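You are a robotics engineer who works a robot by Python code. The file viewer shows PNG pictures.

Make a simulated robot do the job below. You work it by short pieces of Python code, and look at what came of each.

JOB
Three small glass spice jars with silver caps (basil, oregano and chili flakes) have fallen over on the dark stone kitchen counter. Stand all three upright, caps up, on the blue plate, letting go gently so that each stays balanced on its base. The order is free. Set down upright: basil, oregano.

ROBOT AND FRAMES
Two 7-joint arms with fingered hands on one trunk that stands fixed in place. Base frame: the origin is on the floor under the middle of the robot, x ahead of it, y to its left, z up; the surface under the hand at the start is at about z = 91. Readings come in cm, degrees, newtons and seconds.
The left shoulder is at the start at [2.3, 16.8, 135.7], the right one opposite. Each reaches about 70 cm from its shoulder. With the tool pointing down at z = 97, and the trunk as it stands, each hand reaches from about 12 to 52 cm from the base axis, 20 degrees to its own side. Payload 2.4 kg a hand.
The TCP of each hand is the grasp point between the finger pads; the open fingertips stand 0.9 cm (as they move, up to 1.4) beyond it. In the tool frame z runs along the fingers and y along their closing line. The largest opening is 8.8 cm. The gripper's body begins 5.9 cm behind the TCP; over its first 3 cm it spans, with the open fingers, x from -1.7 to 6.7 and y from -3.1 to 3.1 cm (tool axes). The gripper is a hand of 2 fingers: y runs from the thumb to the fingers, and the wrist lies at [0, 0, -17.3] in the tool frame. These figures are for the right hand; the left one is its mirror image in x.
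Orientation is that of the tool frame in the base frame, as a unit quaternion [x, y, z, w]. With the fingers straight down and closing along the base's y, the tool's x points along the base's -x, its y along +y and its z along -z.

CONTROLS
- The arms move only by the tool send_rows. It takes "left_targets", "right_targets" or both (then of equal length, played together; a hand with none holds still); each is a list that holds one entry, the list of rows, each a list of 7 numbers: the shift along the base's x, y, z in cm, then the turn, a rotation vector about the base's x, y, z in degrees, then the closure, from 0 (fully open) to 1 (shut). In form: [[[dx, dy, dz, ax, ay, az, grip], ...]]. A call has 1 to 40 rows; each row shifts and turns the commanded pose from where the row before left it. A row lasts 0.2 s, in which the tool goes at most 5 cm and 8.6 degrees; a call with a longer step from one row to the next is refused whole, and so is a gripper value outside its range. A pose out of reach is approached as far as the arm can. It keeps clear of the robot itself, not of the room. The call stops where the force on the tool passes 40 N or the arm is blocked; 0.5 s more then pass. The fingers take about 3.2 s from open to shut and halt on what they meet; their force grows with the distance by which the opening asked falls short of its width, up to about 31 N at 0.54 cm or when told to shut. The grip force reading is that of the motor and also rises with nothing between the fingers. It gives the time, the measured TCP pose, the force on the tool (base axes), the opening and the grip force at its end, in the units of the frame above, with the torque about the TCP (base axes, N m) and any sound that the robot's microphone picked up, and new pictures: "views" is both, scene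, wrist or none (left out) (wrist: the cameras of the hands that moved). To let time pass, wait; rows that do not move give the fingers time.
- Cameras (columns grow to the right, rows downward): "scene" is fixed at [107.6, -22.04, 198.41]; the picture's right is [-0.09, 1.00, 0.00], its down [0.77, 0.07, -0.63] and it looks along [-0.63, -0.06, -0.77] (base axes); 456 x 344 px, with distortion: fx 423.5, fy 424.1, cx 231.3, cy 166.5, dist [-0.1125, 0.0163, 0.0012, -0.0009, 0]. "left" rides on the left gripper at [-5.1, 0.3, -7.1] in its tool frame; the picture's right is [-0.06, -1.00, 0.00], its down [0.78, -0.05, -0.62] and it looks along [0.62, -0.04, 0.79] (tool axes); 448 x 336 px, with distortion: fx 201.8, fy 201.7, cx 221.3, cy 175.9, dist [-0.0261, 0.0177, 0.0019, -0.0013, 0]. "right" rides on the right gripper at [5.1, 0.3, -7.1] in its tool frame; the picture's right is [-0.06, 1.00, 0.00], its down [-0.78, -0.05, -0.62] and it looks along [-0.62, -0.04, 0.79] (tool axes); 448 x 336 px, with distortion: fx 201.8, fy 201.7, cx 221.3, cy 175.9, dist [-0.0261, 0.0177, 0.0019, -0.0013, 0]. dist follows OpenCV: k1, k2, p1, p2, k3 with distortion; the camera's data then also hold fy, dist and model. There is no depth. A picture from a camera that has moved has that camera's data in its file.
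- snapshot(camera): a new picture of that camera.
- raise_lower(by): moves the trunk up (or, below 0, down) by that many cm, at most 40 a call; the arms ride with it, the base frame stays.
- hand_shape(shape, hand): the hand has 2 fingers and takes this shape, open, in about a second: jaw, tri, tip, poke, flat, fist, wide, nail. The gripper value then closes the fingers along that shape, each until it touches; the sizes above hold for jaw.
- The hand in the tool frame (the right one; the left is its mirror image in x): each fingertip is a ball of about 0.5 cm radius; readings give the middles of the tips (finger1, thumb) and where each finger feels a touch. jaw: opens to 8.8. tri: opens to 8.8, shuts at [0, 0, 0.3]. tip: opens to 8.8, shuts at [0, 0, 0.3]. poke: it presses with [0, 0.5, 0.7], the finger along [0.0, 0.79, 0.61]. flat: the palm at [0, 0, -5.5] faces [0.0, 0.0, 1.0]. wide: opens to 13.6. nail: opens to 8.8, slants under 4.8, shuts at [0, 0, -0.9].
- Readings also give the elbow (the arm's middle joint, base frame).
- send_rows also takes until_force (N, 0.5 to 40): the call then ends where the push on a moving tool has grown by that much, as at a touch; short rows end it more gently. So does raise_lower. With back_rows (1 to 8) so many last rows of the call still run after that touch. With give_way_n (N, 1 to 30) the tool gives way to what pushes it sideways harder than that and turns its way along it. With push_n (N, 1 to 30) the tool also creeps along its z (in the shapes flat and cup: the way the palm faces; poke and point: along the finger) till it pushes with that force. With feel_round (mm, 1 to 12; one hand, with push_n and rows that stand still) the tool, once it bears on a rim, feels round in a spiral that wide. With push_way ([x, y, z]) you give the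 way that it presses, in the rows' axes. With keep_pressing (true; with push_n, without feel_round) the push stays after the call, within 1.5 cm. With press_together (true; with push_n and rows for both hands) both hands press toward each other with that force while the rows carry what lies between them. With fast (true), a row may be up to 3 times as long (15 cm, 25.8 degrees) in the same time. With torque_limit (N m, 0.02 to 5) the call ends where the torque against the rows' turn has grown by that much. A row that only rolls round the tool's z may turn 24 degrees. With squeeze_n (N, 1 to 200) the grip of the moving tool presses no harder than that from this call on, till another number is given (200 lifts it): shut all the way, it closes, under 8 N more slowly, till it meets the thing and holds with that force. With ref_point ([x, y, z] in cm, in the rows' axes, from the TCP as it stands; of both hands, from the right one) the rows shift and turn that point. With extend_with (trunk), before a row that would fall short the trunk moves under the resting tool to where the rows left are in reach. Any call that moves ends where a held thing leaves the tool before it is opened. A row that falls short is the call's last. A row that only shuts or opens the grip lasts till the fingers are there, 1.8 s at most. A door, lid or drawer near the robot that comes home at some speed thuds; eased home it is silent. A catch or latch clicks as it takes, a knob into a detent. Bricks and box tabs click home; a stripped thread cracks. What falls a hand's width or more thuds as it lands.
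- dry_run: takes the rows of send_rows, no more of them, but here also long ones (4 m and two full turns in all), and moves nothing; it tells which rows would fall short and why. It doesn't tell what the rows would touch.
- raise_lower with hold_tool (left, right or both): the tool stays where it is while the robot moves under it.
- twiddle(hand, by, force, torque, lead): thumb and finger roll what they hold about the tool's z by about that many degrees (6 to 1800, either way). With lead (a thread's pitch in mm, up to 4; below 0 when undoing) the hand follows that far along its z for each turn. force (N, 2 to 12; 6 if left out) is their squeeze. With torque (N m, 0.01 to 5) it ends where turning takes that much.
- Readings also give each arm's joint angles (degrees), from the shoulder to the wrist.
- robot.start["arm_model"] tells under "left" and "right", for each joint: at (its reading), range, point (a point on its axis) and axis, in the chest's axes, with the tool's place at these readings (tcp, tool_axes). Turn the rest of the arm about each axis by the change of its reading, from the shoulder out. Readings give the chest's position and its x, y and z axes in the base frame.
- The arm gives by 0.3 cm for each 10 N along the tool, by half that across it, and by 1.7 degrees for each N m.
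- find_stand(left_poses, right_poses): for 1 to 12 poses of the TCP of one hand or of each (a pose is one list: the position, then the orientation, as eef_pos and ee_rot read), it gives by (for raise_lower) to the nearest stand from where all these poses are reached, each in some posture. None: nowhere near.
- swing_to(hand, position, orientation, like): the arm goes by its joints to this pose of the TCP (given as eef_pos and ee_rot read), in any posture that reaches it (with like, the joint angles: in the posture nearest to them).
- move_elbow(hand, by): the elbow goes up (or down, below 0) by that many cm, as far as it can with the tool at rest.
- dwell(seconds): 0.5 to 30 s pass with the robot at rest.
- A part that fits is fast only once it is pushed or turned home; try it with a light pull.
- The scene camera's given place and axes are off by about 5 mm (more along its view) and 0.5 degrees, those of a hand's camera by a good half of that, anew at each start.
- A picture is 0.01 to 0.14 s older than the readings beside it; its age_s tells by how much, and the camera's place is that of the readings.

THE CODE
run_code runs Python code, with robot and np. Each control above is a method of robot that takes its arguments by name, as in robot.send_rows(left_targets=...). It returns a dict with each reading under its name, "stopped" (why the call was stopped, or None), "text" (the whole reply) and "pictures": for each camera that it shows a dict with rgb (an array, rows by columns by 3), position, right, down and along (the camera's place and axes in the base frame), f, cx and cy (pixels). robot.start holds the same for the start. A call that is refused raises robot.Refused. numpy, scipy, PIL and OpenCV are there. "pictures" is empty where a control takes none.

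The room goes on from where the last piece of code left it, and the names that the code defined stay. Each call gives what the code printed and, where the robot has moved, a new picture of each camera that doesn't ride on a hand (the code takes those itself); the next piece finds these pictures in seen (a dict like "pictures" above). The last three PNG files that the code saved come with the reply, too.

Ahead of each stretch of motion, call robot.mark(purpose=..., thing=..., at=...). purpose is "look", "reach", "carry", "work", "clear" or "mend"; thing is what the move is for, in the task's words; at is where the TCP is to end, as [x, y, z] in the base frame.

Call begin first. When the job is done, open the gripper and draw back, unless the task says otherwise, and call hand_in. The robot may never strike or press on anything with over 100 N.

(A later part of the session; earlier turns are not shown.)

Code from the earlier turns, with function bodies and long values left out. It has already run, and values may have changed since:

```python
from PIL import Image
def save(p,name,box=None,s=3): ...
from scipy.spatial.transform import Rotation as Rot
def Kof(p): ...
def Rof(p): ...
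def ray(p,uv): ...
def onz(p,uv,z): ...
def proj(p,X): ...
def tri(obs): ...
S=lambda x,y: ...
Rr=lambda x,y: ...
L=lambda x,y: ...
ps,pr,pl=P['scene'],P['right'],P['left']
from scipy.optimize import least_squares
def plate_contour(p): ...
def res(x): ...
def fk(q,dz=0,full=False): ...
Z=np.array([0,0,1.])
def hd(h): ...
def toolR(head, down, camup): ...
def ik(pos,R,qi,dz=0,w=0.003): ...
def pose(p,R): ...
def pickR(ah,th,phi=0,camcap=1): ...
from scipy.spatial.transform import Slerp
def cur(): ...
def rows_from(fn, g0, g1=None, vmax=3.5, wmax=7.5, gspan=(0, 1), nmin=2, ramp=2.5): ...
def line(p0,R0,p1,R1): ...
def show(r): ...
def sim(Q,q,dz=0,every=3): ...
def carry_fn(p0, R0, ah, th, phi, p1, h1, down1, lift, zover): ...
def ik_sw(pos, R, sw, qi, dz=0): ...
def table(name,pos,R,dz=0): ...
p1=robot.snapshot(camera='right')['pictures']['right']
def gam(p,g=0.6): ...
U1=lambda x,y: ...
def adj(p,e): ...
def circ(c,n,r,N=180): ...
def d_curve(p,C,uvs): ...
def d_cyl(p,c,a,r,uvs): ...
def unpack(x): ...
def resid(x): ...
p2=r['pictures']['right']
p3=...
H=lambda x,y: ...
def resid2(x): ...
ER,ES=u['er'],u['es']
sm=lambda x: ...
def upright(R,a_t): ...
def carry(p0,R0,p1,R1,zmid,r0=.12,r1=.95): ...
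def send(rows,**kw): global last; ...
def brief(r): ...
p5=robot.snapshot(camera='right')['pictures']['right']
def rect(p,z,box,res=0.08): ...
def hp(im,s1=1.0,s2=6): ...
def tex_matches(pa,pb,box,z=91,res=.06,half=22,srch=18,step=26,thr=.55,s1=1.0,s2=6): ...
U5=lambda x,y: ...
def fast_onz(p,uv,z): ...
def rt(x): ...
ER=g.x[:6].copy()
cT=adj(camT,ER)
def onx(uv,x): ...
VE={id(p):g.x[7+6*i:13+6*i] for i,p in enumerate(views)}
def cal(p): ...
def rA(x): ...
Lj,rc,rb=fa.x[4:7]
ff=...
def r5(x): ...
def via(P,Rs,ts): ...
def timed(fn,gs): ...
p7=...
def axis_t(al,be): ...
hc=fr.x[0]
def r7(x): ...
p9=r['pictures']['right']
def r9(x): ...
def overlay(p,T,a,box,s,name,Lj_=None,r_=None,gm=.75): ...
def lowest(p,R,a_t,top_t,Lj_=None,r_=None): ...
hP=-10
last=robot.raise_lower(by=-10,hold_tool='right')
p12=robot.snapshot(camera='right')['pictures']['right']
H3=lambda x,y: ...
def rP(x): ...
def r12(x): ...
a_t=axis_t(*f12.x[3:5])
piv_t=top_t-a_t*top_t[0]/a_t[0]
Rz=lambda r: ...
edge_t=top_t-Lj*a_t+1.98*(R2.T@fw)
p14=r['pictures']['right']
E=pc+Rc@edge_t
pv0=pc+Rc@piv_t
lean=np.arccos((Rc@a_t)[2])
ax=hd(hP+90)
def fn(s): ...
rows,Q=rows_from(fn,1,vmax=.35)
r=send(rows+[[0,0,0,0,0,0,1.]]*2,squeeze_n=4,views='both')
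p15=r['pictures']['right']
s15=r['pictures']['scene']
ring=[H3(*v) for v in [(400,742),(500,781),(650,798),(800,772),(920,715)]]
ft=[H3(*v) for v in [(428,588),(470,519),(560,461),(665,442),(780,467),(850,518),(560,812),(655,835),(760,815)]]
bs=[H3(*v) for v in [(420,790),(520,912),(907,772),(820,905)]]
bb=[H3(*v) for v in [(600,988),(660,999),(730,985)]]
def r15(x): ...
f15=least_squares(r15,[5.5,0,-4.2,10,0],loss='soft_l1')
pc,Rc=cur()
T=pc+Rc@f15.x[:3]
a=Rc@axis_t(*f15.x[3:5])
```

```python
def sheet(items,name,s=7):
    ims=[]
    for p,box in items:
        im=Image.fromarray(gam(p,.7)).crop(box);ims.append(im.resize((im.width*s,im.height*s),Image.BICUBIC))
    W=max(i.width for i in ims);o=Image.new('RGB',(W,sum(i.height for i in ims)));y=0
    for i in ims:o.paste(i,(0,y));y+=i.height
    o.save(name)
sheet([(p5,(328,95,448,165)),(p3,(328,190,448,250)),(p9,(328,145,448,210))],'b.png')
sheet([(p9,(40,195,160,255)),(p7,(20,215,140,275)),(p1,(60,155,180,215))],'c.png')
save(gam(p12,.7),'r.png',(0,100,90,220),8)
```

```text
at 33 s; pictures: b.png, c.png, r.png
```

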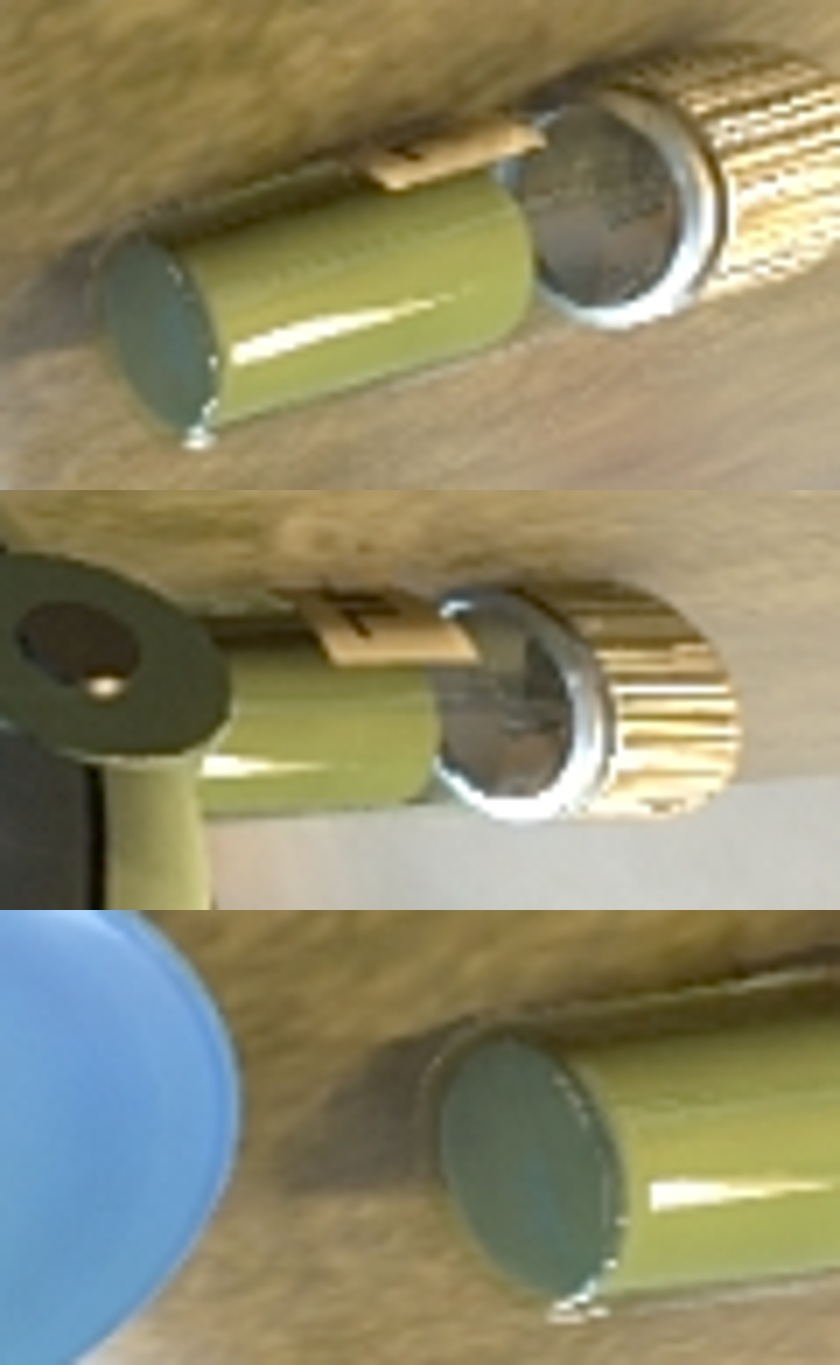

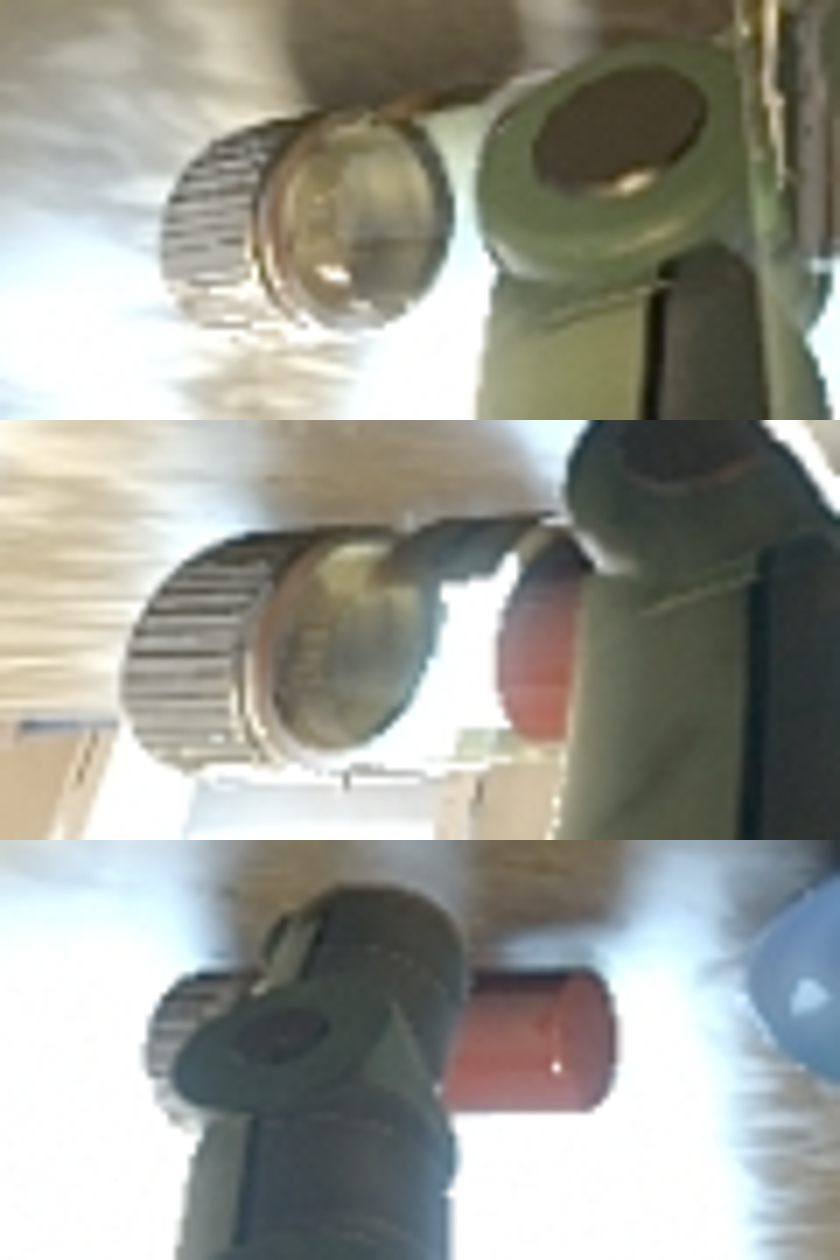

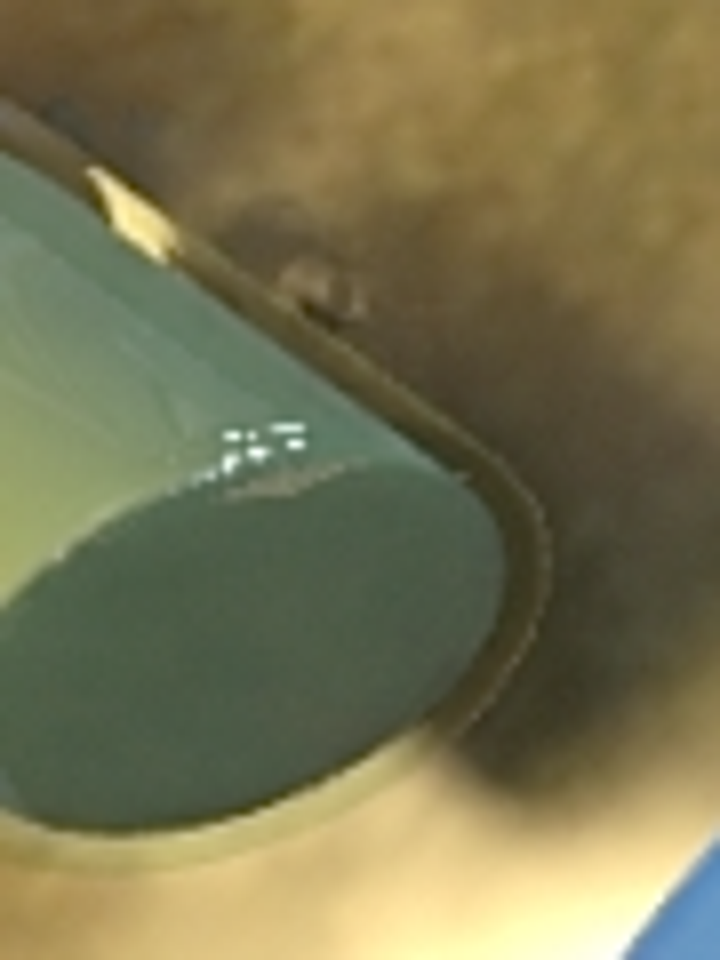

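```python
def mk(x0,y0,s,yo=0): return lambda l:[np.array([x0+(x+.5)/s-.5,y0+(y-yo+.5)/s-.5]) for x,y in l]
b5=mk(328,95,7);b3=mk(328,190,7,490);b9=mk(328,145,7,910);b12=mk(0,100,8)
# x: base xyz, heading, length, cap r, fill r, fill start, fill end
def rB(x):
    b=x[:3];a=hd(x[3]);Lq,r,rf,f0,f1=x[4:9];c5,c3,c9,c12,c0=cal(p5),adj(adj(p3,ER),VE[id(p2)]),cal(p9),cal(p12),cal(pr)
    return np.r_[d_curve(c5,circ(b+f0*a,a,rf),b5([(105,285),(140,238),(190,275),(220,360),(190,432),(130,380)])),
     d_curve(c5,circ(b+f1*a,a,rf),b5([(500,185),(533,260),(522,320)])),
     d_curve(c5,circ(b+(Lq-hc)*a,a,r-.05),b5([(540,295),(620,331),(560,105)])),
     d_cyl(c5,b+3*a,a,rf,b5([(260,413),(480,347)])),d_cyl(c5,b+8.5*a,a,r,b5([(740,293),(800,274),(660,60)])),
     d_curve(c3,circ(b+Lq*a,a,r-.05),b3([(690,622),(730,680),(743,735),(725,790)])),d_cyl(c3,b+8.5*a,a,r,b3([(620,820),(560,582)])),
     d_curve(c9,circ(b+f0*a,a,rf),b9([(441,1130),(460,1060),(510,1032),(580,1080),(627,1210),(575,1298),(490,1260)])),d_cyl(c9,b+2*a,a,rf,b9([(650,1292),(830,1272)])),
     .6*d_curve(c12,circ(b+f0*a,a,rf),b12([(10,600),(130,510),(300,462),(440,475),(505,570),(450,690),(300,785),(120,832),(10,812)])),.6*d_cyl(c12,b+2*a,a,rf,b12([(10,155),(220,305),(400,440)])),
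     .6*d_cyl(c12,b+2*a,a,r,b12([(10,100),(240,268),(420,402)])),.6*d_curve(c12,circ(b+.05*a,a,r-.1),b12([(545,620),(470,725),(300,828),(100,874)])),
     proj(c0,b+(Lq-1.2)*a)[0]-Rr(990,872),proj(c0,b+(f0+f1)/2*a)[0]-Rr(908,804)]
fb=least_squares(rB,[51.3,-32.5,93.1,43,9.6,2.07,1.75,.3,5.2],loss='soft_l1');print('B',fb.x,np.std(fb.fun),fb.fun[-4:])
c9_=mk(40,195,7);c7_=mk(20,215,7,420);c1_=mk(60,155,7,840)
def rC(x):
    b=x[:3];a=hd(x[3]);Lq,r,rf,f1=x[4:8];f0=fb.x[7];c9,c7,c1,c0=cal(p9),cal(p7),cal(p1),cal(pr)
    return np.r_[d_curve(c9,circ(b+Lq*a,a,r-.05),c9_([(200,155),(162,230),(180,305)])),d_curve(c9,circ(b+(Lq-hc)*a,a,r-.05),c9_([(454,205),(425,135),(420,295),(360,108),(268,220)])),
     d_curve(c7,circ(b+Lq*a,a,r-.05),c7_([(180,568),(122,690),(145,752)])),d_curve(c7,circ(b+(Lq-hc)*a,a,r-.05),c7_([(440,620),(400,710),(360,527),(252,690)])),d_cyl(c7,b+9*a,a,r,c7_([(290,528),(230,775)])),
     d_curve(c7,circ(b+f1*a,a,rf),c7_([(520,590),(498,680),(520,728)])),
     d_curve(c1,circ(b+f0*a,a,rf),c1_([(618,1035),(595,972),(600,1100),(555,1030)])),d_cyl(c1,b+2*a,a,rf,c1_([(480,1110),(560,1111),(500,972)])),
     d_cyl(c0,b+2*a,a,rf,[Rr(320,293),Rr(266,370)]),d_cyl(c0,b+9*a,a,r,[Rr(138,146),Rr(76,247)]),
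     proj(c0,b+(f0+f1)/2*a)[0]-Rr(292,331),d_curve(c0,circ(b+Lq*a,a,r-.05),[Rr(62,160)])]
fc=least_squares(rC,[32.2,-51.3,93.2,226,10.3,2.2,1.9,4],loss='soft_l1');print('C',fc.x,np.std(fc.fun))
```

```text
B [ 51.26 -32.39  93.1   42.98   9.82   2.01   1.69   0.23   5.2 ] 0.5399243074187502 [-0.19 -0.51 -0.37 -0.46]
C [ 32.   -51.63  92.92 224.97   9.7    1.99   1.68   3.26] 0.48490637305905354
at 33 s; pictures: none, as the robot has not moved
```

```python
pc,Rc=cur()
robot.mark(purpose="clear",thing="oregano jar",at=[float(v) for v in pc-3.5*hd(hP)+[0,0,8]])
back=-hd(hP)
rows=[[0,0,0,0,0,0,.92],[0,0,0,0,0,0,.86],[0,0,0,0,0,0,.8],[*(back*.1),0,0,0,.75],[*(back*.2),0,0,0,.7]]
rows=[[float(v) for v in r] for r in rows]
r=send(rows,views='both')
p16=r['pictures']['right'];s16=r['pictures']['scene'];save(gam(p16,.75),'r.png',None,2);save(s16,'s.png',(145,180,225,250),10)
```

```text
stopped: None
clock: 35.1
right_eef_pos: [47.47, -43.38, 95.02]
right_ee_rot: [0.763, -0.043, 0.64, 0.072]
right_force: [0.4, -0.5, -0.5]
right_wrist_torque: [0.0, 0.01, -0.01]
right_opening: 2.63
right_finger_force: 0.0
right_shape: jaw
right_fingertips: [[-0.02, 1.79, 0.29], [-0.06, -1.87, 0.29]]
right_joint angles: [6.1, 40.5, -2.8, 71.3, 32.9, 2.4, 95.5]
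right_elbow: [7.04, -34.14, 105.39]
right joints allow a turn about the tool's z of: [120.0, -360.0]
chest position: [1.33, -0.19, 125.72]
at 35 s; pictures: scene, r.png, s.png
```

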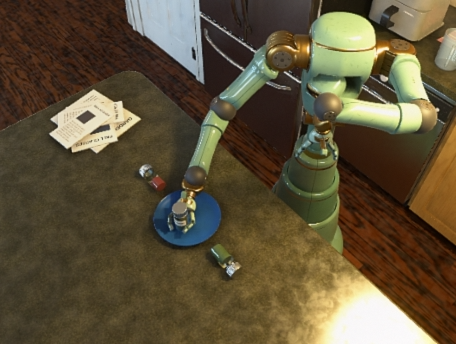

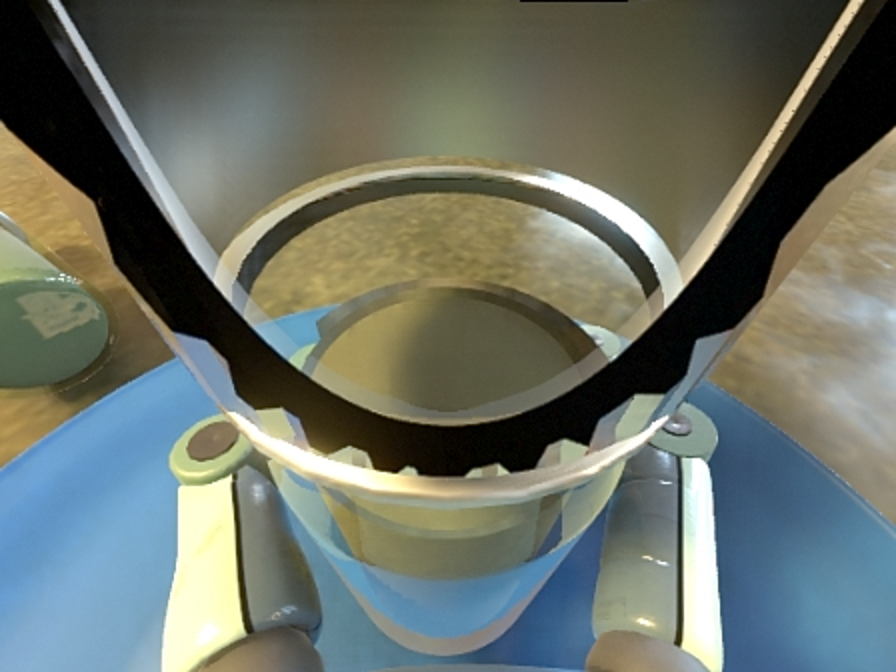

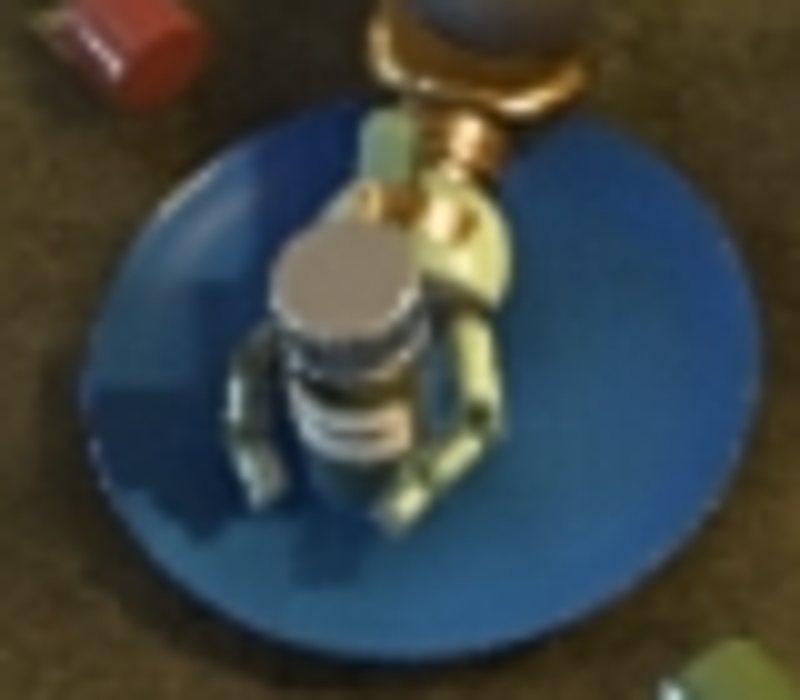

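```python
pc,Rc=cur()
hB=fb.x[3];baseB=fb.x[:3].copy();baseB[2]=93.05
RB=pickR(hB,-12,-7);XB=baseB+5.7*hd(hB);GB=XB+0.55*RB[:,2]
for y in [-3.3,3.3]:print(GB+RB@[0,y,.3])
P1=pc+back*.9+Z*.3;P2=pc+back*3.5+Z*4.5;P3=pc+back*2.0+Z*9.5+hd(80)*3;P4=GB+Z*13.5
Rm=Slerp([0,1],Rot.from_matrix([Rc,RB]))
rowsa=timed(line(pc,Rc,P1,Rc),[.64,.58,.52,.46,.4,.34])
rowsb,Q=rows_from(via([P1,P2,P3,P4],[Rc,Rc,Rm(.25).as_matrix(),RB],[0,.22,.48,1]),.33,.36,vmax=2.6,gspan=(.5,1))
sim(Q,np.array(last['right_joint angles']),-10,2)
d=robot.dry_run(right_targets=[rowsa+rowsb]);print(d['text'])
topA_w=np.array([44.62,-42.8,101.4])
for p,R in Q:
    W=[p+R@np.array(t) for t in [(0,3.3,.3),(0,-3.3,.3),(0,3.7,-3.3),(0,-3.7,-3.3)]]
    print(np.round([max(np.linalg.norm((w-topA_w)[:2])-2.06,w[2]-101.4)-.6 for w in W],1),end=' ')
```

```text
[ 53.4  -26.06  91.82]
[ 57.86 -30.86  92.63]
0 [ 46.58 -43.22  95.32] [ 5. 41. -3. 72. 33.  2. 96.] 0.0 elb [  6. -34. 105.] wr [ 30. -40.  98.]
2 [ 44.89 -43.12  97.19] [-2. 41.  4. 81. 32. -3. 95.] 0.0 elb [  4. -35. 105.] wr [ 28. -40. 100.]
4 [ 44.39 -42.14 101.62] [ -6.  47.   8.  93.  35. -17.  97.] 0.0 elb [  3. -37. 107.] wr [ 28. -40. 106.]
6 [ 46.18 -39.87 104.6 ] [  3.  60.  -2.  97.  46. -32.  94.] 0.0 elb [  6. -40. 112.] wr [ 31. -39. 112.]
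8 [ 47.82 -37.8  105.2 ] [ 20.  61. -14.  93.  56. -48.  81.] 0.0 elb [  9. -40. 114.] wr [ 34. -39. 116.]
10 [ 49.95 -35.19 105.64] [ 39.  54. -24.  84.  58. -66.  71.] 0.0 elb [ 15. -38. 114.] wr [ 39. -37. 119.]
12 [ 52.55 -32.07 105.92] [ 56.  43. -33.  69.  56. -81.  61.] 0.0 elb [ 21. -34. 116.] wr [ 45. -33. 121.]
14 [ 55.03 -29.11 106.01] [ 70.  31. -40.  46.  52. -87.  50.] 0.0 elb [ 26. -29. 119.] wr [ 50. -30. 123.]
15 [ 55.56 -28.48 106.02] [ 73.  27. -42.  39.  51. -87.  47.] 0.0 elb [ 27. -28. 120.] wr [ 52. -29. 123.]
every row is in reach
right fingertips at the last pose, as now bent (base frame): [[56.8, -29.7, 105.9], [54.3, -27.1, 105.4]]
[1.5 1.3 1.3 1.2] [1.2 0.9 1.6 1.3] [1.  0.4 2.2 1.9] [0.7 0.6 2.7 2.6] [-0.   1.3  1.9  2.9] [2.  2.4 3.4 3.5] [3.1 3.7 4.8 4.2] [3.4 4.7 5.5 4.8] [3.7 5.9 6.1 5.7] [4.  7.2 6.6 6.8] [5.6 8.7 7.  8.1] [ 7.8 10.4  7.4  9.7] [10.1 12.2  8.6 11.5] [12.6 14.1 11.4 13.6] [14.3 15.5 13.4 15.1] [15.2 16.2 14.4 15.8]
at 35 s; pictures: scene
```

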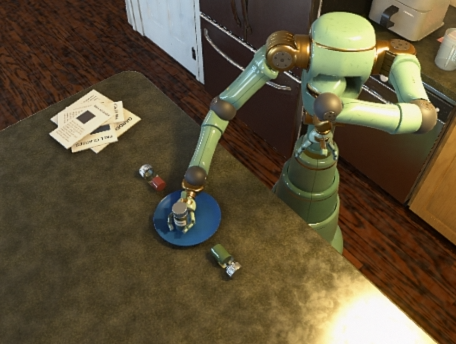

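```python
P2=pc+back*2.6+Z*4.0;P3=pc+back*2.4+Z*8.3
rowsb,Q=rows_from(via([P1,P2,P3,P4],[Rc,Rc,Rc,RB],[0,.18,.38,1]),.33,.36,vmax=2.6,gspan=(.5,1))
cl=[]
for p,R in Q:
    W=[p+R@np.array(t) for t in [(0,3.4,.3),(0,-3.4,.3),(0,3.7,-3.3),(0,-3.7,-3.3)]]
    cl.append(min(max(np.linalg.norm((w-topA_w)[:2])-2.06,w[2]-101.4)-.6 for w in W))
print(np.round(cl,1))
d=robot.dry_run(right_targets=[rowsa+rowsb]);print(d['text'])
if min(cl)>.45 and d['text'].startswith('every'):
    robot.mark(purpose="reach",thing="basil jar",at=[float(v) for v in GB])
    r=send(rowsa+rowsb,views='wrist');p17=r['pictures']['right'];save(gam(p17,.75),'r.png',None,3)
```

```text
[ 1.2  1.1  0.8  0.7  0.7  1.2  1.4  1.7  2.4  3.5  3.8  4.   5.4  7.4
  8.7 11.5 13.5 14.4]
every row is in reach
right fingertips at the last pose, as now bent (base frame): [[56.8, -29.7, 105.9], [54.3, -27.0, 105.4]]
stopped: None
clock: 40.6
right_eef_pos: [55.55, -28.4, 105.86]
right_ee_rot: [0.922, 0.367, 0.119, 0.02]
right_force: [0.5, -0.4, 0.4]
right_wrist_torque: [0.0, -0.01, -0.01]
right_opening: 5.74
right_finger_force: 0.0
right_shape: jaw
right_fingertips: [[-0.03, 3.41, 0.42], [0.02, -3.45, 0.28]]
right_joint angles: [71.9, 31.2, -43.5, 47.9, 54.2, -88.6, 51.9]
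right_elbow: [26.16, -29.05, 119.23]
right joints allow a turn about the tool's z of: [130.0, -220.0]
chest position: [1.41, -0.03, 125.56]
at 41 s; pictures: scene, r.png
```

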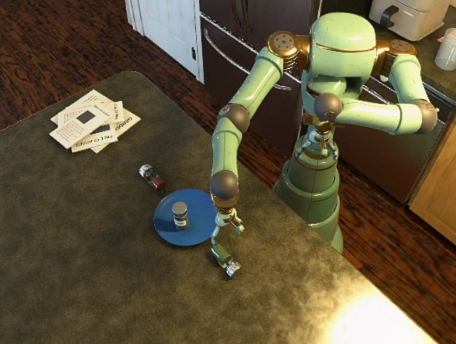

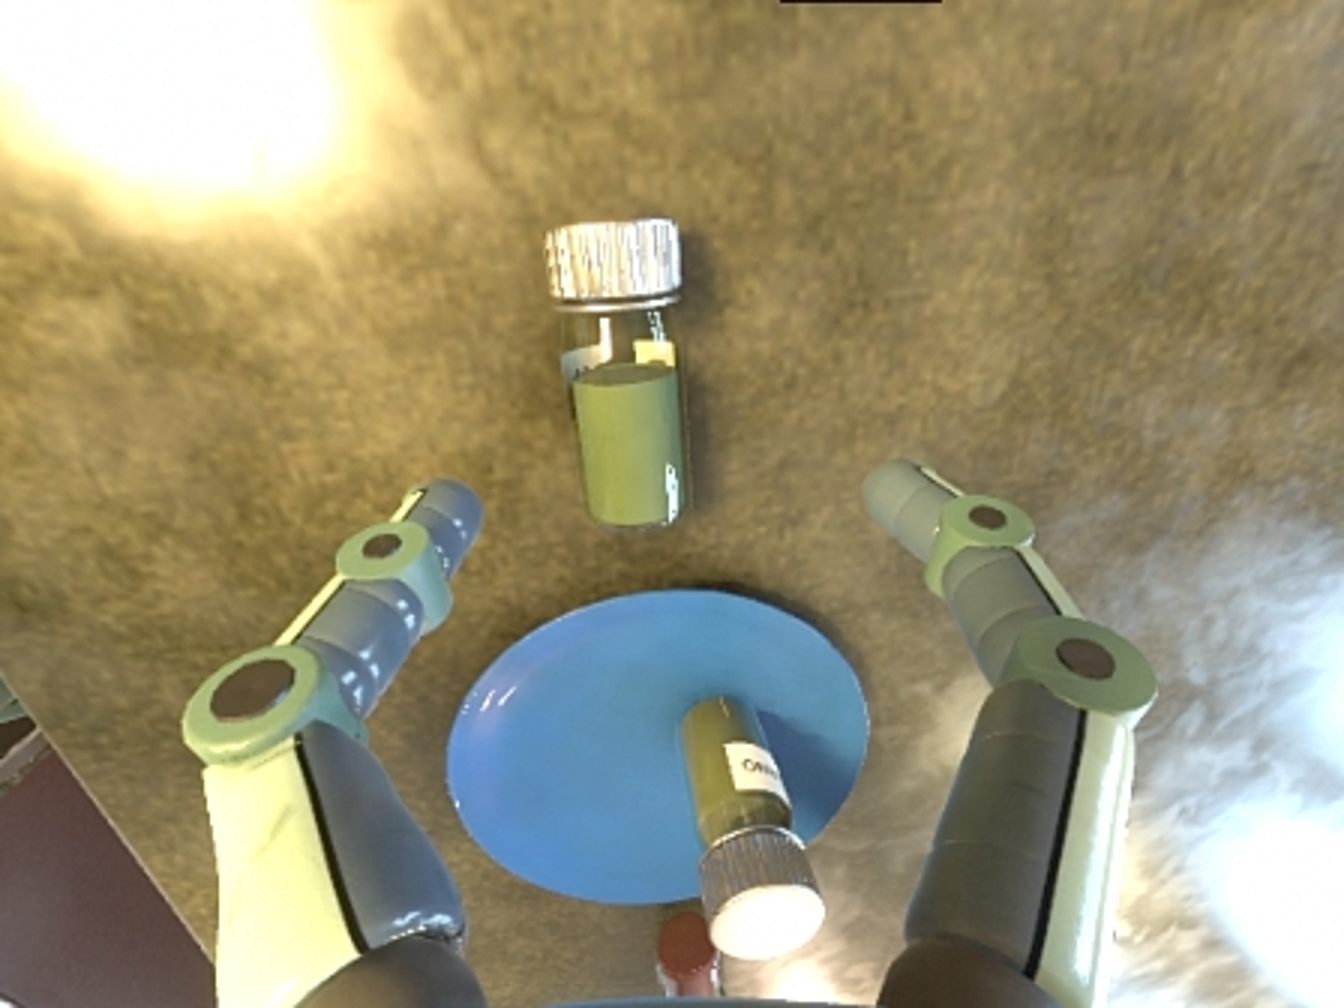

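```python
h3=mk(0,0,3);c17=cal(p17)
def rB2(x):
    b=np.r_[x[:2],93.05];a=hd(x[2]);Lq,r,rf=x[3:6]
    return np.r_[d_cyl(c17,b+8.5*a,a,r,h3([(544,240),(551,295),(677,228),(682,285)])),d_cyl(c17,b+3*a,a,rf,h3([(572,385),(586,500),(678,380),(682,490)])),
      d_curve(c17,circ(b+Lq*a,a,r-.05),h3([(580,223),(640,218)])),d_curve(c17,circ(b+.23*a,a,rf),h3([(630,526)]))]
f=least_squares(rB2,[51.26,-32.39,43,9.8,2.03,1.7]);print(f.x,f.fun);fB=f.x.copy()
rim17=h3([(446,765),(465,692),(520,638),(600,600),(680,589),(760,604),(830,648),(869,730),(850,795),(660,903),(580,897),(500,860),(460,815)])
print(least_squares(lambda x:d_curve(c17,circ(np.r_[x[:2],92.98],Z,x[2]),rim17),[41.6,-41.6,9.8]).x)
top17=h3([(709,925),(730,895),(775,883),(815,893),(826,915),(805,945),(760,961),(722,950)])
print(least_squares(lambda x:np.r_[d_curve(c17,circ(np.r_[x[:2],101.35],Z,2.02),top17),d_curve(c17,circ(np.r_[x[2:4],91.9],Z,1.72),h3([(715,697),(690,712)]))],[44.6,-42.8,44.6,-42.8]).x)
```

```text
[ 51.23 -32.13  43.05   9.66   2.05   1.77] [-0.02  0.07 -0.38  0.33 -0.12  0.07  0.29 -0.25  0.18 -0.18 -0.  ]
[ 41.52 -41.54   9.91]
[ 44.39 -42.62  44.49 -42.74]
at 41 s; pictures: none, as the robot has not moved
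```

```python
PC=np.array([41.6,-41.6]);posA=np.array([44.5,-42.72])
baseB=np.array([51.24,-32.2,93.05]);hB=43.0
RB=pickR(hB,-9,-6);XB=baseB+5.6*hd(hB);GB=XB+0.5*RB[:,2]
robot.mark(purpose="reach",thing="basil jar",at=[float(v) for v in GB])
last=robot.raise_lower(by=-9.5);brief(last)
rows,Q=rows_from(line(*cur(),GB,RB),.36,.38,vmax=1.2)
d=robot.dry_run(right_targets=[rows]);print(d['text'])
if d['text'].startswith('every'):
    r=send(rows,until_force=6,views='wrist');p18=r['pictures']['right'];save(gam(p18,.75),'r0.png',None,2)
    if not r['stopped']:
        r=send([[0,0,0,0,0,0,1.]]*2,squeeze_n=10,views='wrist');p19=r['pictures']['right'];save(gam(p19,.75),'r.png',None,3)
```

```text
stopped: None
clock: 42.4
right_eef_pos: [55.61, -28.37, 96.52]
right_ee_rot: [0.922, 0.367, 0.12, 0.021]
right_force: [-0.2, 0.4, -0.6]
right_wrist_torque: [-0.01, 0.04, -0.05]
right_opening: 5.74
right_finger_force: 0.0
right_shape: jaw
right_fingertips: [[-0.03, 3.41, 0.42], [0.02, -3.45, 0.28]]
right_joint angles: [66.4, 26.1, -21.7, 53.5, 36.3, -97.0, 47.6]
right_elbow: [26.77, -27.95, 106.8]
chest position: [2.15, -0.14, 116.12]
every row is in reach
right fingertips at the last pose, as now bent (base frame): [[57.7, -30.9, 92.4], [53.1, -26.0, 91.8]]
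stopped: None
clock: 44.5
right_eef_pos: [55.45, -28.34, 92.62]
right_ee_rot: [0.925, 0.369, 0.092, 0.019]
right_force: [-0.5, -0.3, 0.3]
right_wrist_torque: [0.0, -0.01, 0.0]
right_opening: 5.66
right_finger_force: 0.1
right_shape: jaw
right_fingertips: [[-0.03, 3.3, 0.42], [0.02, -3.45, 0.28]]
right_joint angles: [65.6, 24.2, -23.2, 46.6, 34.8, -92.9, 45.6]
right_elbow: [26.86, -26.84, 106.58]
right joints allow a turn about the tool's z of: [140.0, -220.0]
chest position: [2.17, -0.14, 116.12]
stopped: None
clock: 47.2
right_eef_pos: [55.51, -28.4, 92.48]
right_ee_rot: [0.925, 0.369, 0.092, 0.019]
right_force: [-0.5, -0.3, 0.9]
right_mean force: [0.12, 0.06, -0.09]
right_wrist_torque: [0.01, -0.03, -0.01]
right_opening: 2.68
right_finger_force: 10.3
right_shape: jaw
right_fingertips: [[0.01, 1.01, 0.36], [0.05, -2.79, 0.29]]
right_touch: [[0.0, 0.83, 0.22], [0.0, -2.51, -0.4]]
right_joint angles: [65.5, 24.2, -23.2, 46.5, 34.8, -92.8, 45.5]
right_elbow: [26.86, -26.84, 106.58]
right joints allow a turn about the tool's z of: [140.0, -220.0]
chest position: [2.18, -0.14, 116.12]
at 47 s; pictures: scene, r0.png, r.png
```

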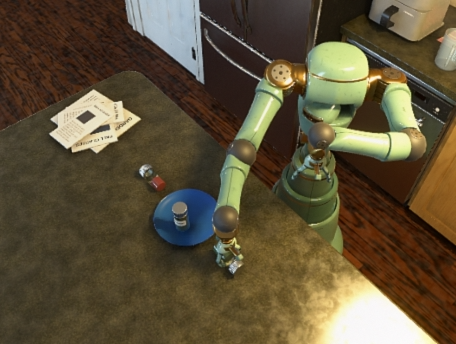

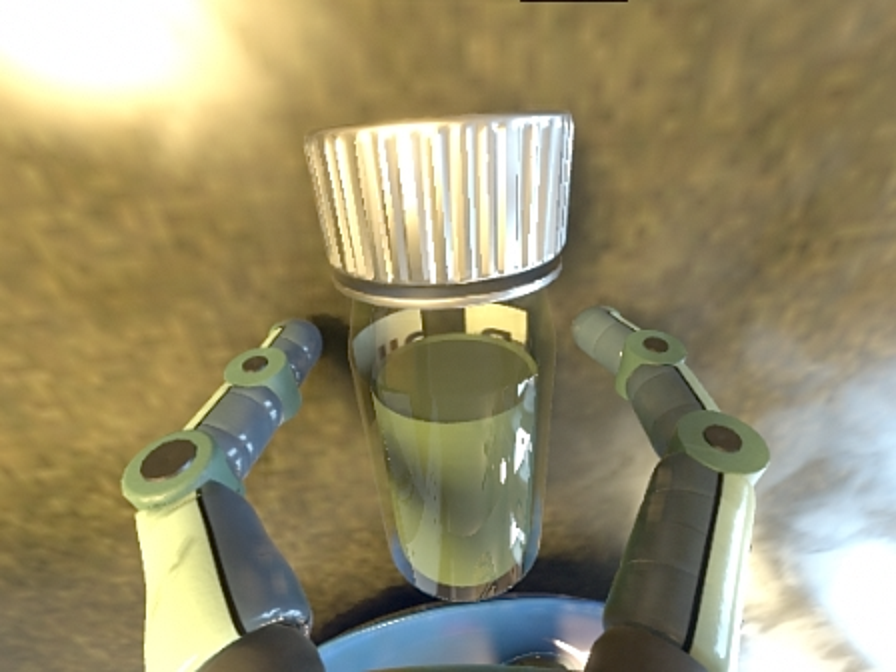

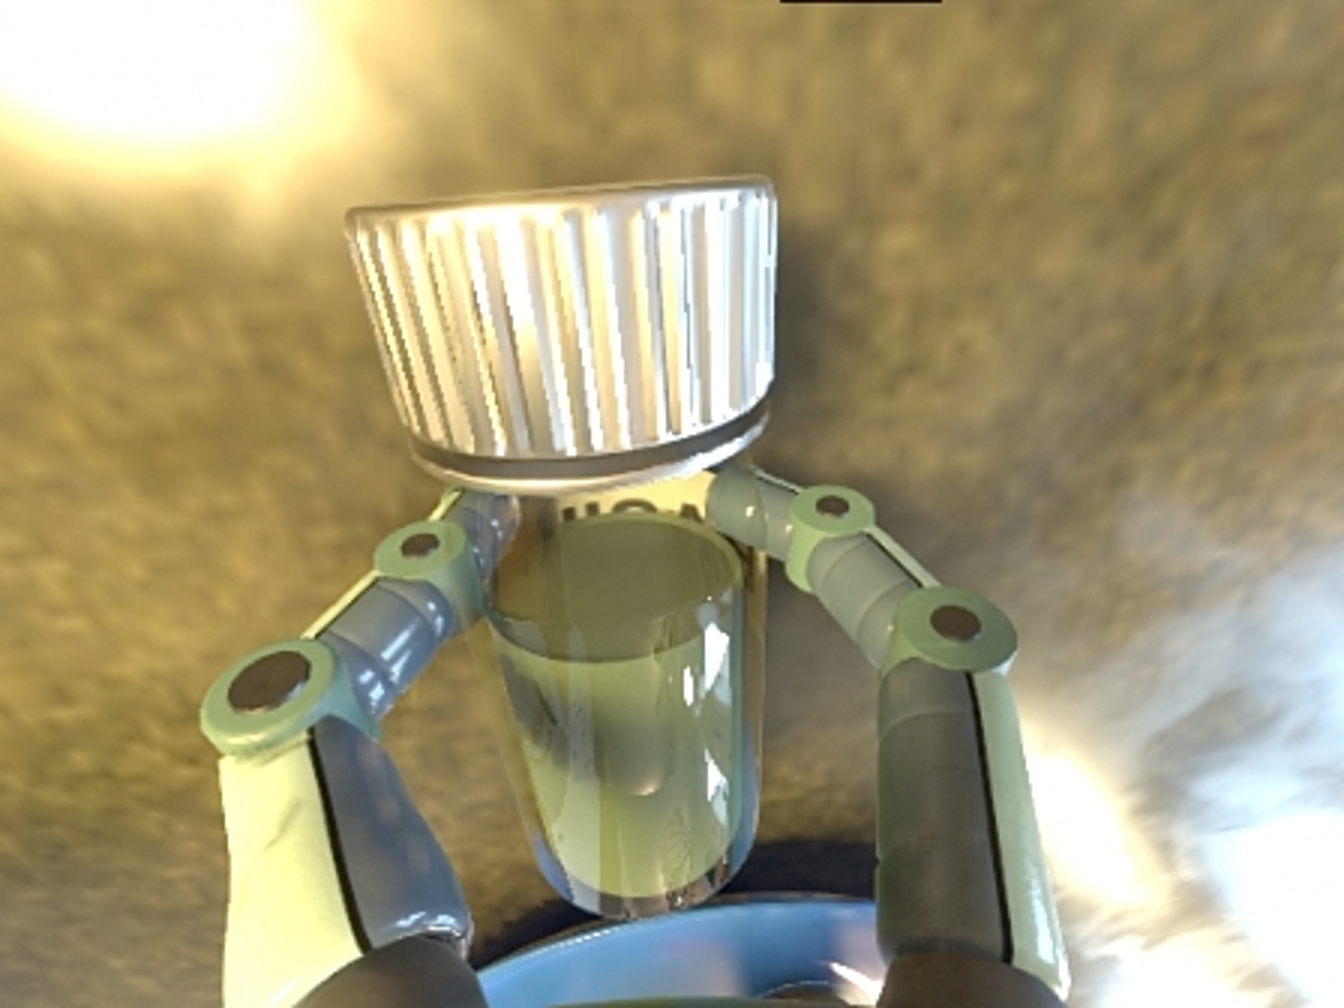

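```python
spotB=np.r_[PC+3.5*hd(97)[:2],91.6]
robot.mark(purpose="carry",thing="basil jar",at=[float(v) for v in spotB+[0,0,5.6]])
r=send([[0,0,z,0,0,0,1.] for z in [.15,.25,.35,.4,.4,.3,.15,0,0]],views='both');p20=r['pictures']['right'];save(gam(p20,.75),'r.png',None,3);save(r['pictures']['scene'],'s.png',(190,220,270,290),10)
```

```text
stopped: None
clock: 49.1
right_eef_pos: [55.38, -28.4, 94.5]
right_ee_rot: [0.925, 0.369, 0.092, 0.019]
right_force: [-0.7, -0.1, 0.1]
right_mean force: [0.43, 0.26, -1.0]
right_wrist_torque: [-0.01, 0.0, 0.02]
right_opening: 2.63
right_finger_force: 10.0
right_shape: jaw
right_fingertips: [[0.05, 0.96, 0.39], [0.05, -2.79, 0.29]]
right_touch: [[0.01, 0.81, 0.18], [0.04, -2.62, -0.32]]
right_joint angles: [66.8, 24.7, -22.9, 48.5, 35.0, -95.9, 46.2]
right_elbow: [27.0, -26.9, 106.91]
right joints allow a turn about the tool's z of: [140.0, -220.0]
chest position: [2.18, -0.14, 116.12]
at 49 s; pictures: scene, r.png, s.png
```

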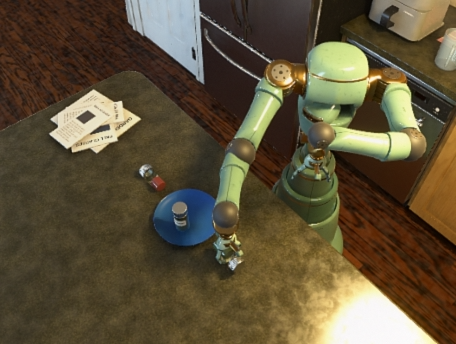

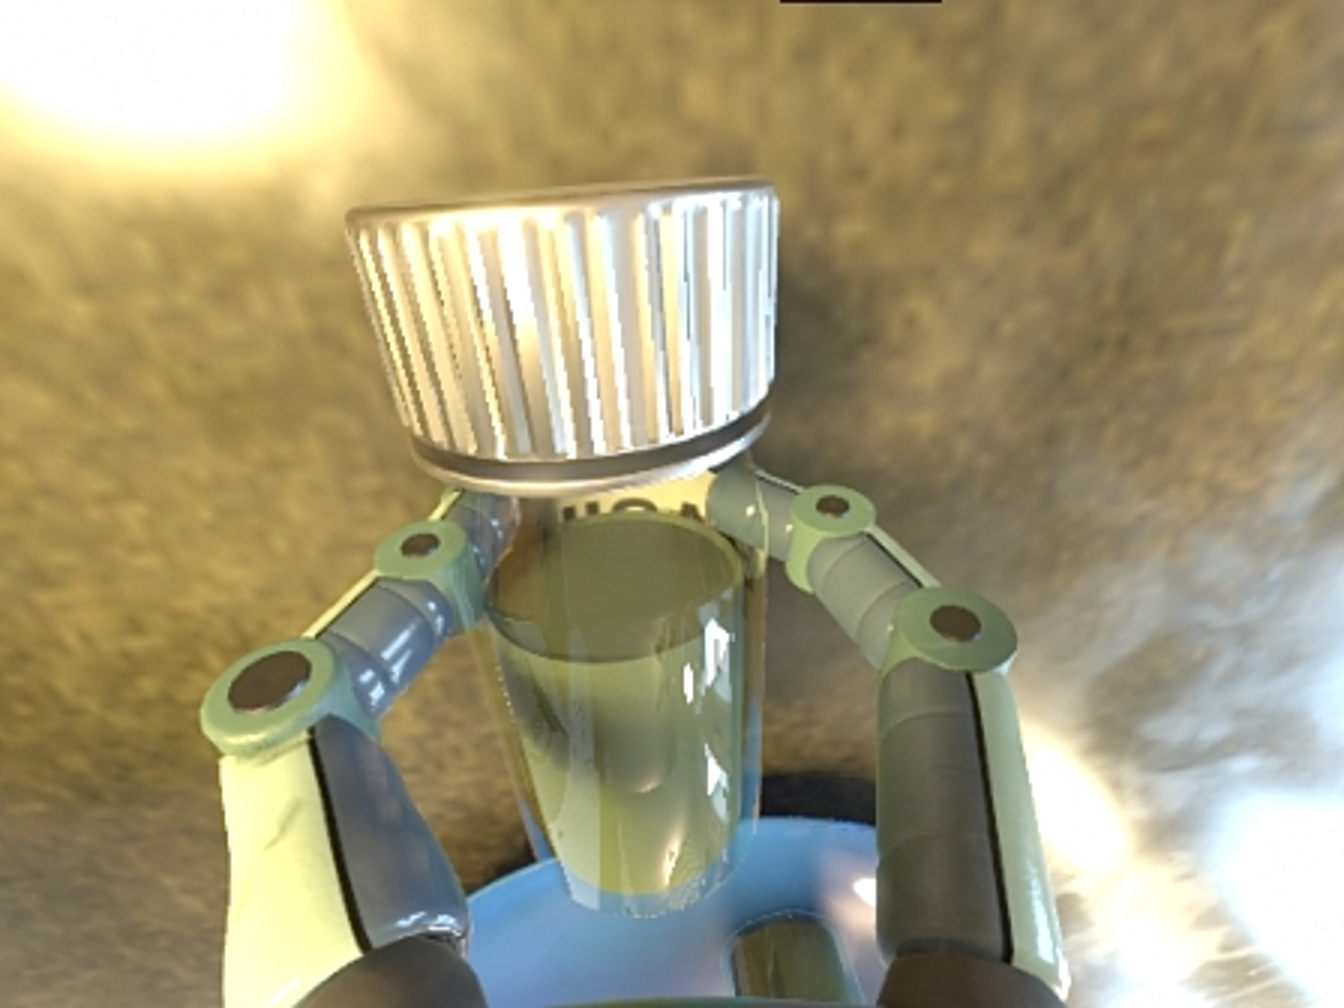

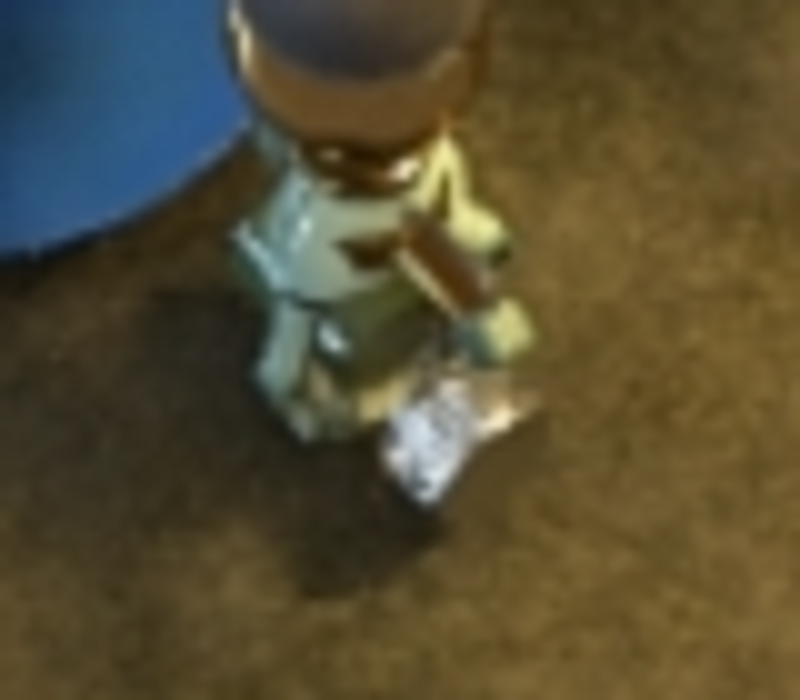

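```python
def fitB(caps,capt,ring,ft,fs,fbot,x0):
    def r(x):
        T=x[:3];a=axis_t(*x[3:5]);return np.r_[d_cyl(cT,T-a,a,rc,caps),d_curve(cT,circ(T,a,rc-.06),capt),d_curve(cT,circ(T-hc*a,a,rc-.05),ring),d_curve(cT,circ(T-x[5]*a,a,1.73),ft),d_cyl(cT,T-7*a,a,1.73,fs),d_curve(cT,circ(T-(Lj-.25)*a,a,1.73),fbot)]
    f=least_squares(r,x0,loss='soft_l1');print(f.x,np.std(f.fun));return f.x
h2=mk(0,0,2)
x18=fitB(h2([(306,160),(328,255),(575,135),(567,240)]),h2([(380,123),(440,118),(520,113)]),h2([(380,305),(440,310),(510,299)]),h2([(374,385),(400,417),(455,423),(510,408),(538,372),(460,335)]),h2([(395,510),(533,480)]),h2([(470,586)]),[4,0,0,-9,0,4.6])
x20=fitB(h3([(355,260),(402,420),(779,220),(775,370)]),h3([(440,198),(560,186),(700,177)]),h3([(470,488),(560,498),(680,476)]),h3([(487,595),(530,647),(610,662),(700,630),(744,565),(620,515)]),h3([(515,730),(550,850),(742,700),(737,820)]),h3([(640,897)]),[4,-1,0,-4,0,4.6])
a_t=axis_t(*x20[3:5]);top_t=x20[:3].copy();base_t=top_t-Lj*a_t;print(a_t,base_t,top_t-a_t*top_t[0]/a_t[0])
print(last['chest position'],last['chest axes'])
```

```text
[ 4.21  0.13  0.29 -8.49 -0.82  4.65] 0.5327772993750756
[ 4.22 -0.74 -0.14 -7.23 -0.14  4.6 ] 0.6445990574405154
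[ 0.99 -0.    0.13] [-5.45 -0.72 -1.37] [ 0.   -0.73 -0.68]
[2.18, -0.14, 116.12] [[0.9974, 0.0001, -0.0721], [0.0, 1.0, 0.0012], [0.0721, -0.0012, 0.9974]]
at 49 s; pictures: none, as the robot has not moved
```

```python
spotB=np.r_[PC+3.2*hd(88)[:2],91.58];print(spotB,np.linalg.norm(spotB[:2]-posA))
robot.mark(purpose="carry",thing="basil jar",at=[float(v) for v in spotB+[.8,-1.2,5.6]])
last=robot.raise_lower(by=7.5);brief(last)
chP=np.array(last['chest position']);chR=np.array(last['chest axes']).T
pc,Rc=cur();qn=np.array(last['right_joint angles']);print(fk(qn)[0])
for hq in [-15,-25,-35]:
    R2=pickR(hq,-92);T2=spotB+[0,0,1.2]-R2@base_t
    sl=Slerp([0,1],Rot.from_matrix([Rc,R2]))
    def fn(s): return np.r_[pc[:2]+(T2-pc)[:2]*sm(s/.9),pc[2]+(T2-pc)[2]*sm((s-.4)/.6)],sl(np.clip(s/.92,0,1)).as_matrix()
    rows,Q=rows_from(fn,1,vmax=2.5,wmax=6.5);print(hq,len(rows));sim(Q,qn,0,3)
    print(robot.dry_run(right_targets=[rows])['text'])
```

```text
[ 41.71 -38.4   91.58] 5.140067975160876
stopped: None
clock: 50.7
right_eef_pos: [55.32, -28.4, 101.83]
right_ee_rot: [0.925, 0.369, 0.091, 0.018]
right_force: [0.0, 0.4, -0.7]
right_wrist_torque: [-0.01, 0.0, -0.04]
right_opening: 2.63
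right_finger_force: 9.7
right_shape: jaw
right_fingertips: [[0.05, 0.96, 0.39], [0.05, -2.79, 0.29]]
right_touch: [[0.02, 0.83, 0.18], [0.04, -2.58, -0.34]]
right_joint angles: [66.1, 18.8, -10.4, 43.2, 21.5, -96.0, 40.1]
right_elbow: [27.26, -24.8, 114.73]
chest position: [1.57, -0.15, 123.54]
[ 55.09 -28.31 102.01]
-15 17
0 [ 55.32 -28.4  101.83] [ 67.  19. -11.  41.  21. -95.  39.] 0.0 elb [ 28. -25. 115.] wr [ 52. -29. 119.]
3 [ 54.67 -28.96 101.83] [ 54.  21.  -4.  63.  24. -93.  47.] 0.0 elb [ 25. -26. 110.] wr [ 48. -30. 118.]
6 [ 51.89 -31.39 101.83] [ 36.  22.   9.  86.  26. -85.  53.] 0.0 elb [ 19. -27. 104.] wr [ 41. -32. 115.]
9 [ 48.09 -34.69 101.6 ] [ 20.  18.  23. 100.  31. -70.  53.] 0.0 elb [ 13. -26. 100.] wr [ 34. -35. 111.]
12 [ 44.59 -37.72 100.25] [  8.  11.  34. 104.  41. -50.  47.] 0.0 elb [  8. -23.  98.] wr [ 28. -36. 106.]
15 [ 42.72 -39.35  98.74] [  2.   6.  35.  99.  62. -27.  32.] 0.0 elb [  5. -21.  97.] wr [ 26. -36. 100.]
17 [ 42.66 -39.4   98.27] [  1.   6.  34.  96.  77. -19.  20.] 0.0 elb [  5. -21.  97.] wr [ 26. -35.  98.]
every row is in reach
right fingertips at the last pose, as now bent (base frame): [[42.8, -40.5, 98.4], [43.7, -36.8, 98.4]]
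-25 18
0 [ 55.32 -28.4  101.83] [ 67.  19. -11.  41.  21. -95.  39.] 0.0 elb [ 28. -25. 115.] wr [ 52. -29. 119.]
3 [ 54.74 -28.9  101.83] [ 54.  21.  -4.  62.  23. -93.  48.] 0.0 elb [ 25. -26. 110.] wr [ 48. -30. 118.]
6 [ 52.2  -31.11 101.83] [ 37.  22.   6.  86.  23. -85.  56.] 0.0 elb [ 20. -27. 104.] wr [ 42. -31. 116.]
9 [ 48.64 -34.2  101.72] [ 21.  19.  18. 101.  23. -71.  60.] 0.0 elb [ 14. -26. 100.] wr [ 35. -33. 112.]
12 [ 45.15 -37.23 100.62] [  9.  11.  29. 107.  26. -51.  59.] 0.0 elb [  9. -23.  98.] wr [ 29. -34. 107.]
15 [ 42.84 -39.23  99.13] [  2.   5.  32. 104.  33. -26.  57.] 0.0 elb [  6. -21.  97.] wr [ 27. -34. 101.]
18 [ 42.47 -39.55  98.27] [ 1.  3. 30. 98. 37. -8. 57.] 0.0 elb [  5. -20.  97.] wr [ 27. -32.  98.]
every row is in reach
right fingertips at the last pose, as now bent (base frame): [[42.4, -40.7, 98.4], [43.9, -37.2, 98.4]]
-35 19
0 [ 55.32 -28.4  101.83] [ 67.  19. -11.  41.  21. -95.  39.] 0.0 elb [ 28. -25. 115.] wr [ 52. -29. 119.]
3 [ 54.79 -28.85 101.83] [ 55.  21.  -5.  62.  22. -93.  49.] 0.0 elb [ 25. -26. 110.] wr [ 49. -29. 118.]
6 [ 52.47 -30.86 101.83] [ 38.  22.   4.  85.  20. -86.  59.] 0.0 elb [ 20. -27. 105.] wr [ 42. -30. 116.]
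9 [ 49.12 -33.75 101.8 ] [ 22.  19.  14. 101.  17. -73.  65.] 0.0 elb [ 14. -26. 101.] wr [ 36. -31. 113.]
12 [ 45.69 -36.71 100.92] [ 10.  12.  24. 108.  13. -54.  69.] 0.0 elb [  9. -23.  98.] wr [ 31. -32. 108.]
15 [ 43.1  -38.94  99.52] [  5.   2.  31. 107.  11. -30.  71.] 0.0 elb [  7. -19.  97.] wr [ 28. -32. 103.]
18 [ 42.26 -39.67  98.51] [  7.  -6.  36. 100.   9.  -9.  72.] 0.0 elb [  8. -15.  97.] wr [ 28. -30.  98.]
19 [ 42.26 -39.67  98.27] [ 7. -7. 36. 98.  9. -7. 73.] 0.0 elb [  8. -15.  97.] wr [ 28. -30.  98.]
every row is in reach
right fingertips at the last pose, as now bent (base frame): [[42.0, -40.7, 98.4], [44.1, -37.6, 98.4]]
at 51 s; pictures: scene
```

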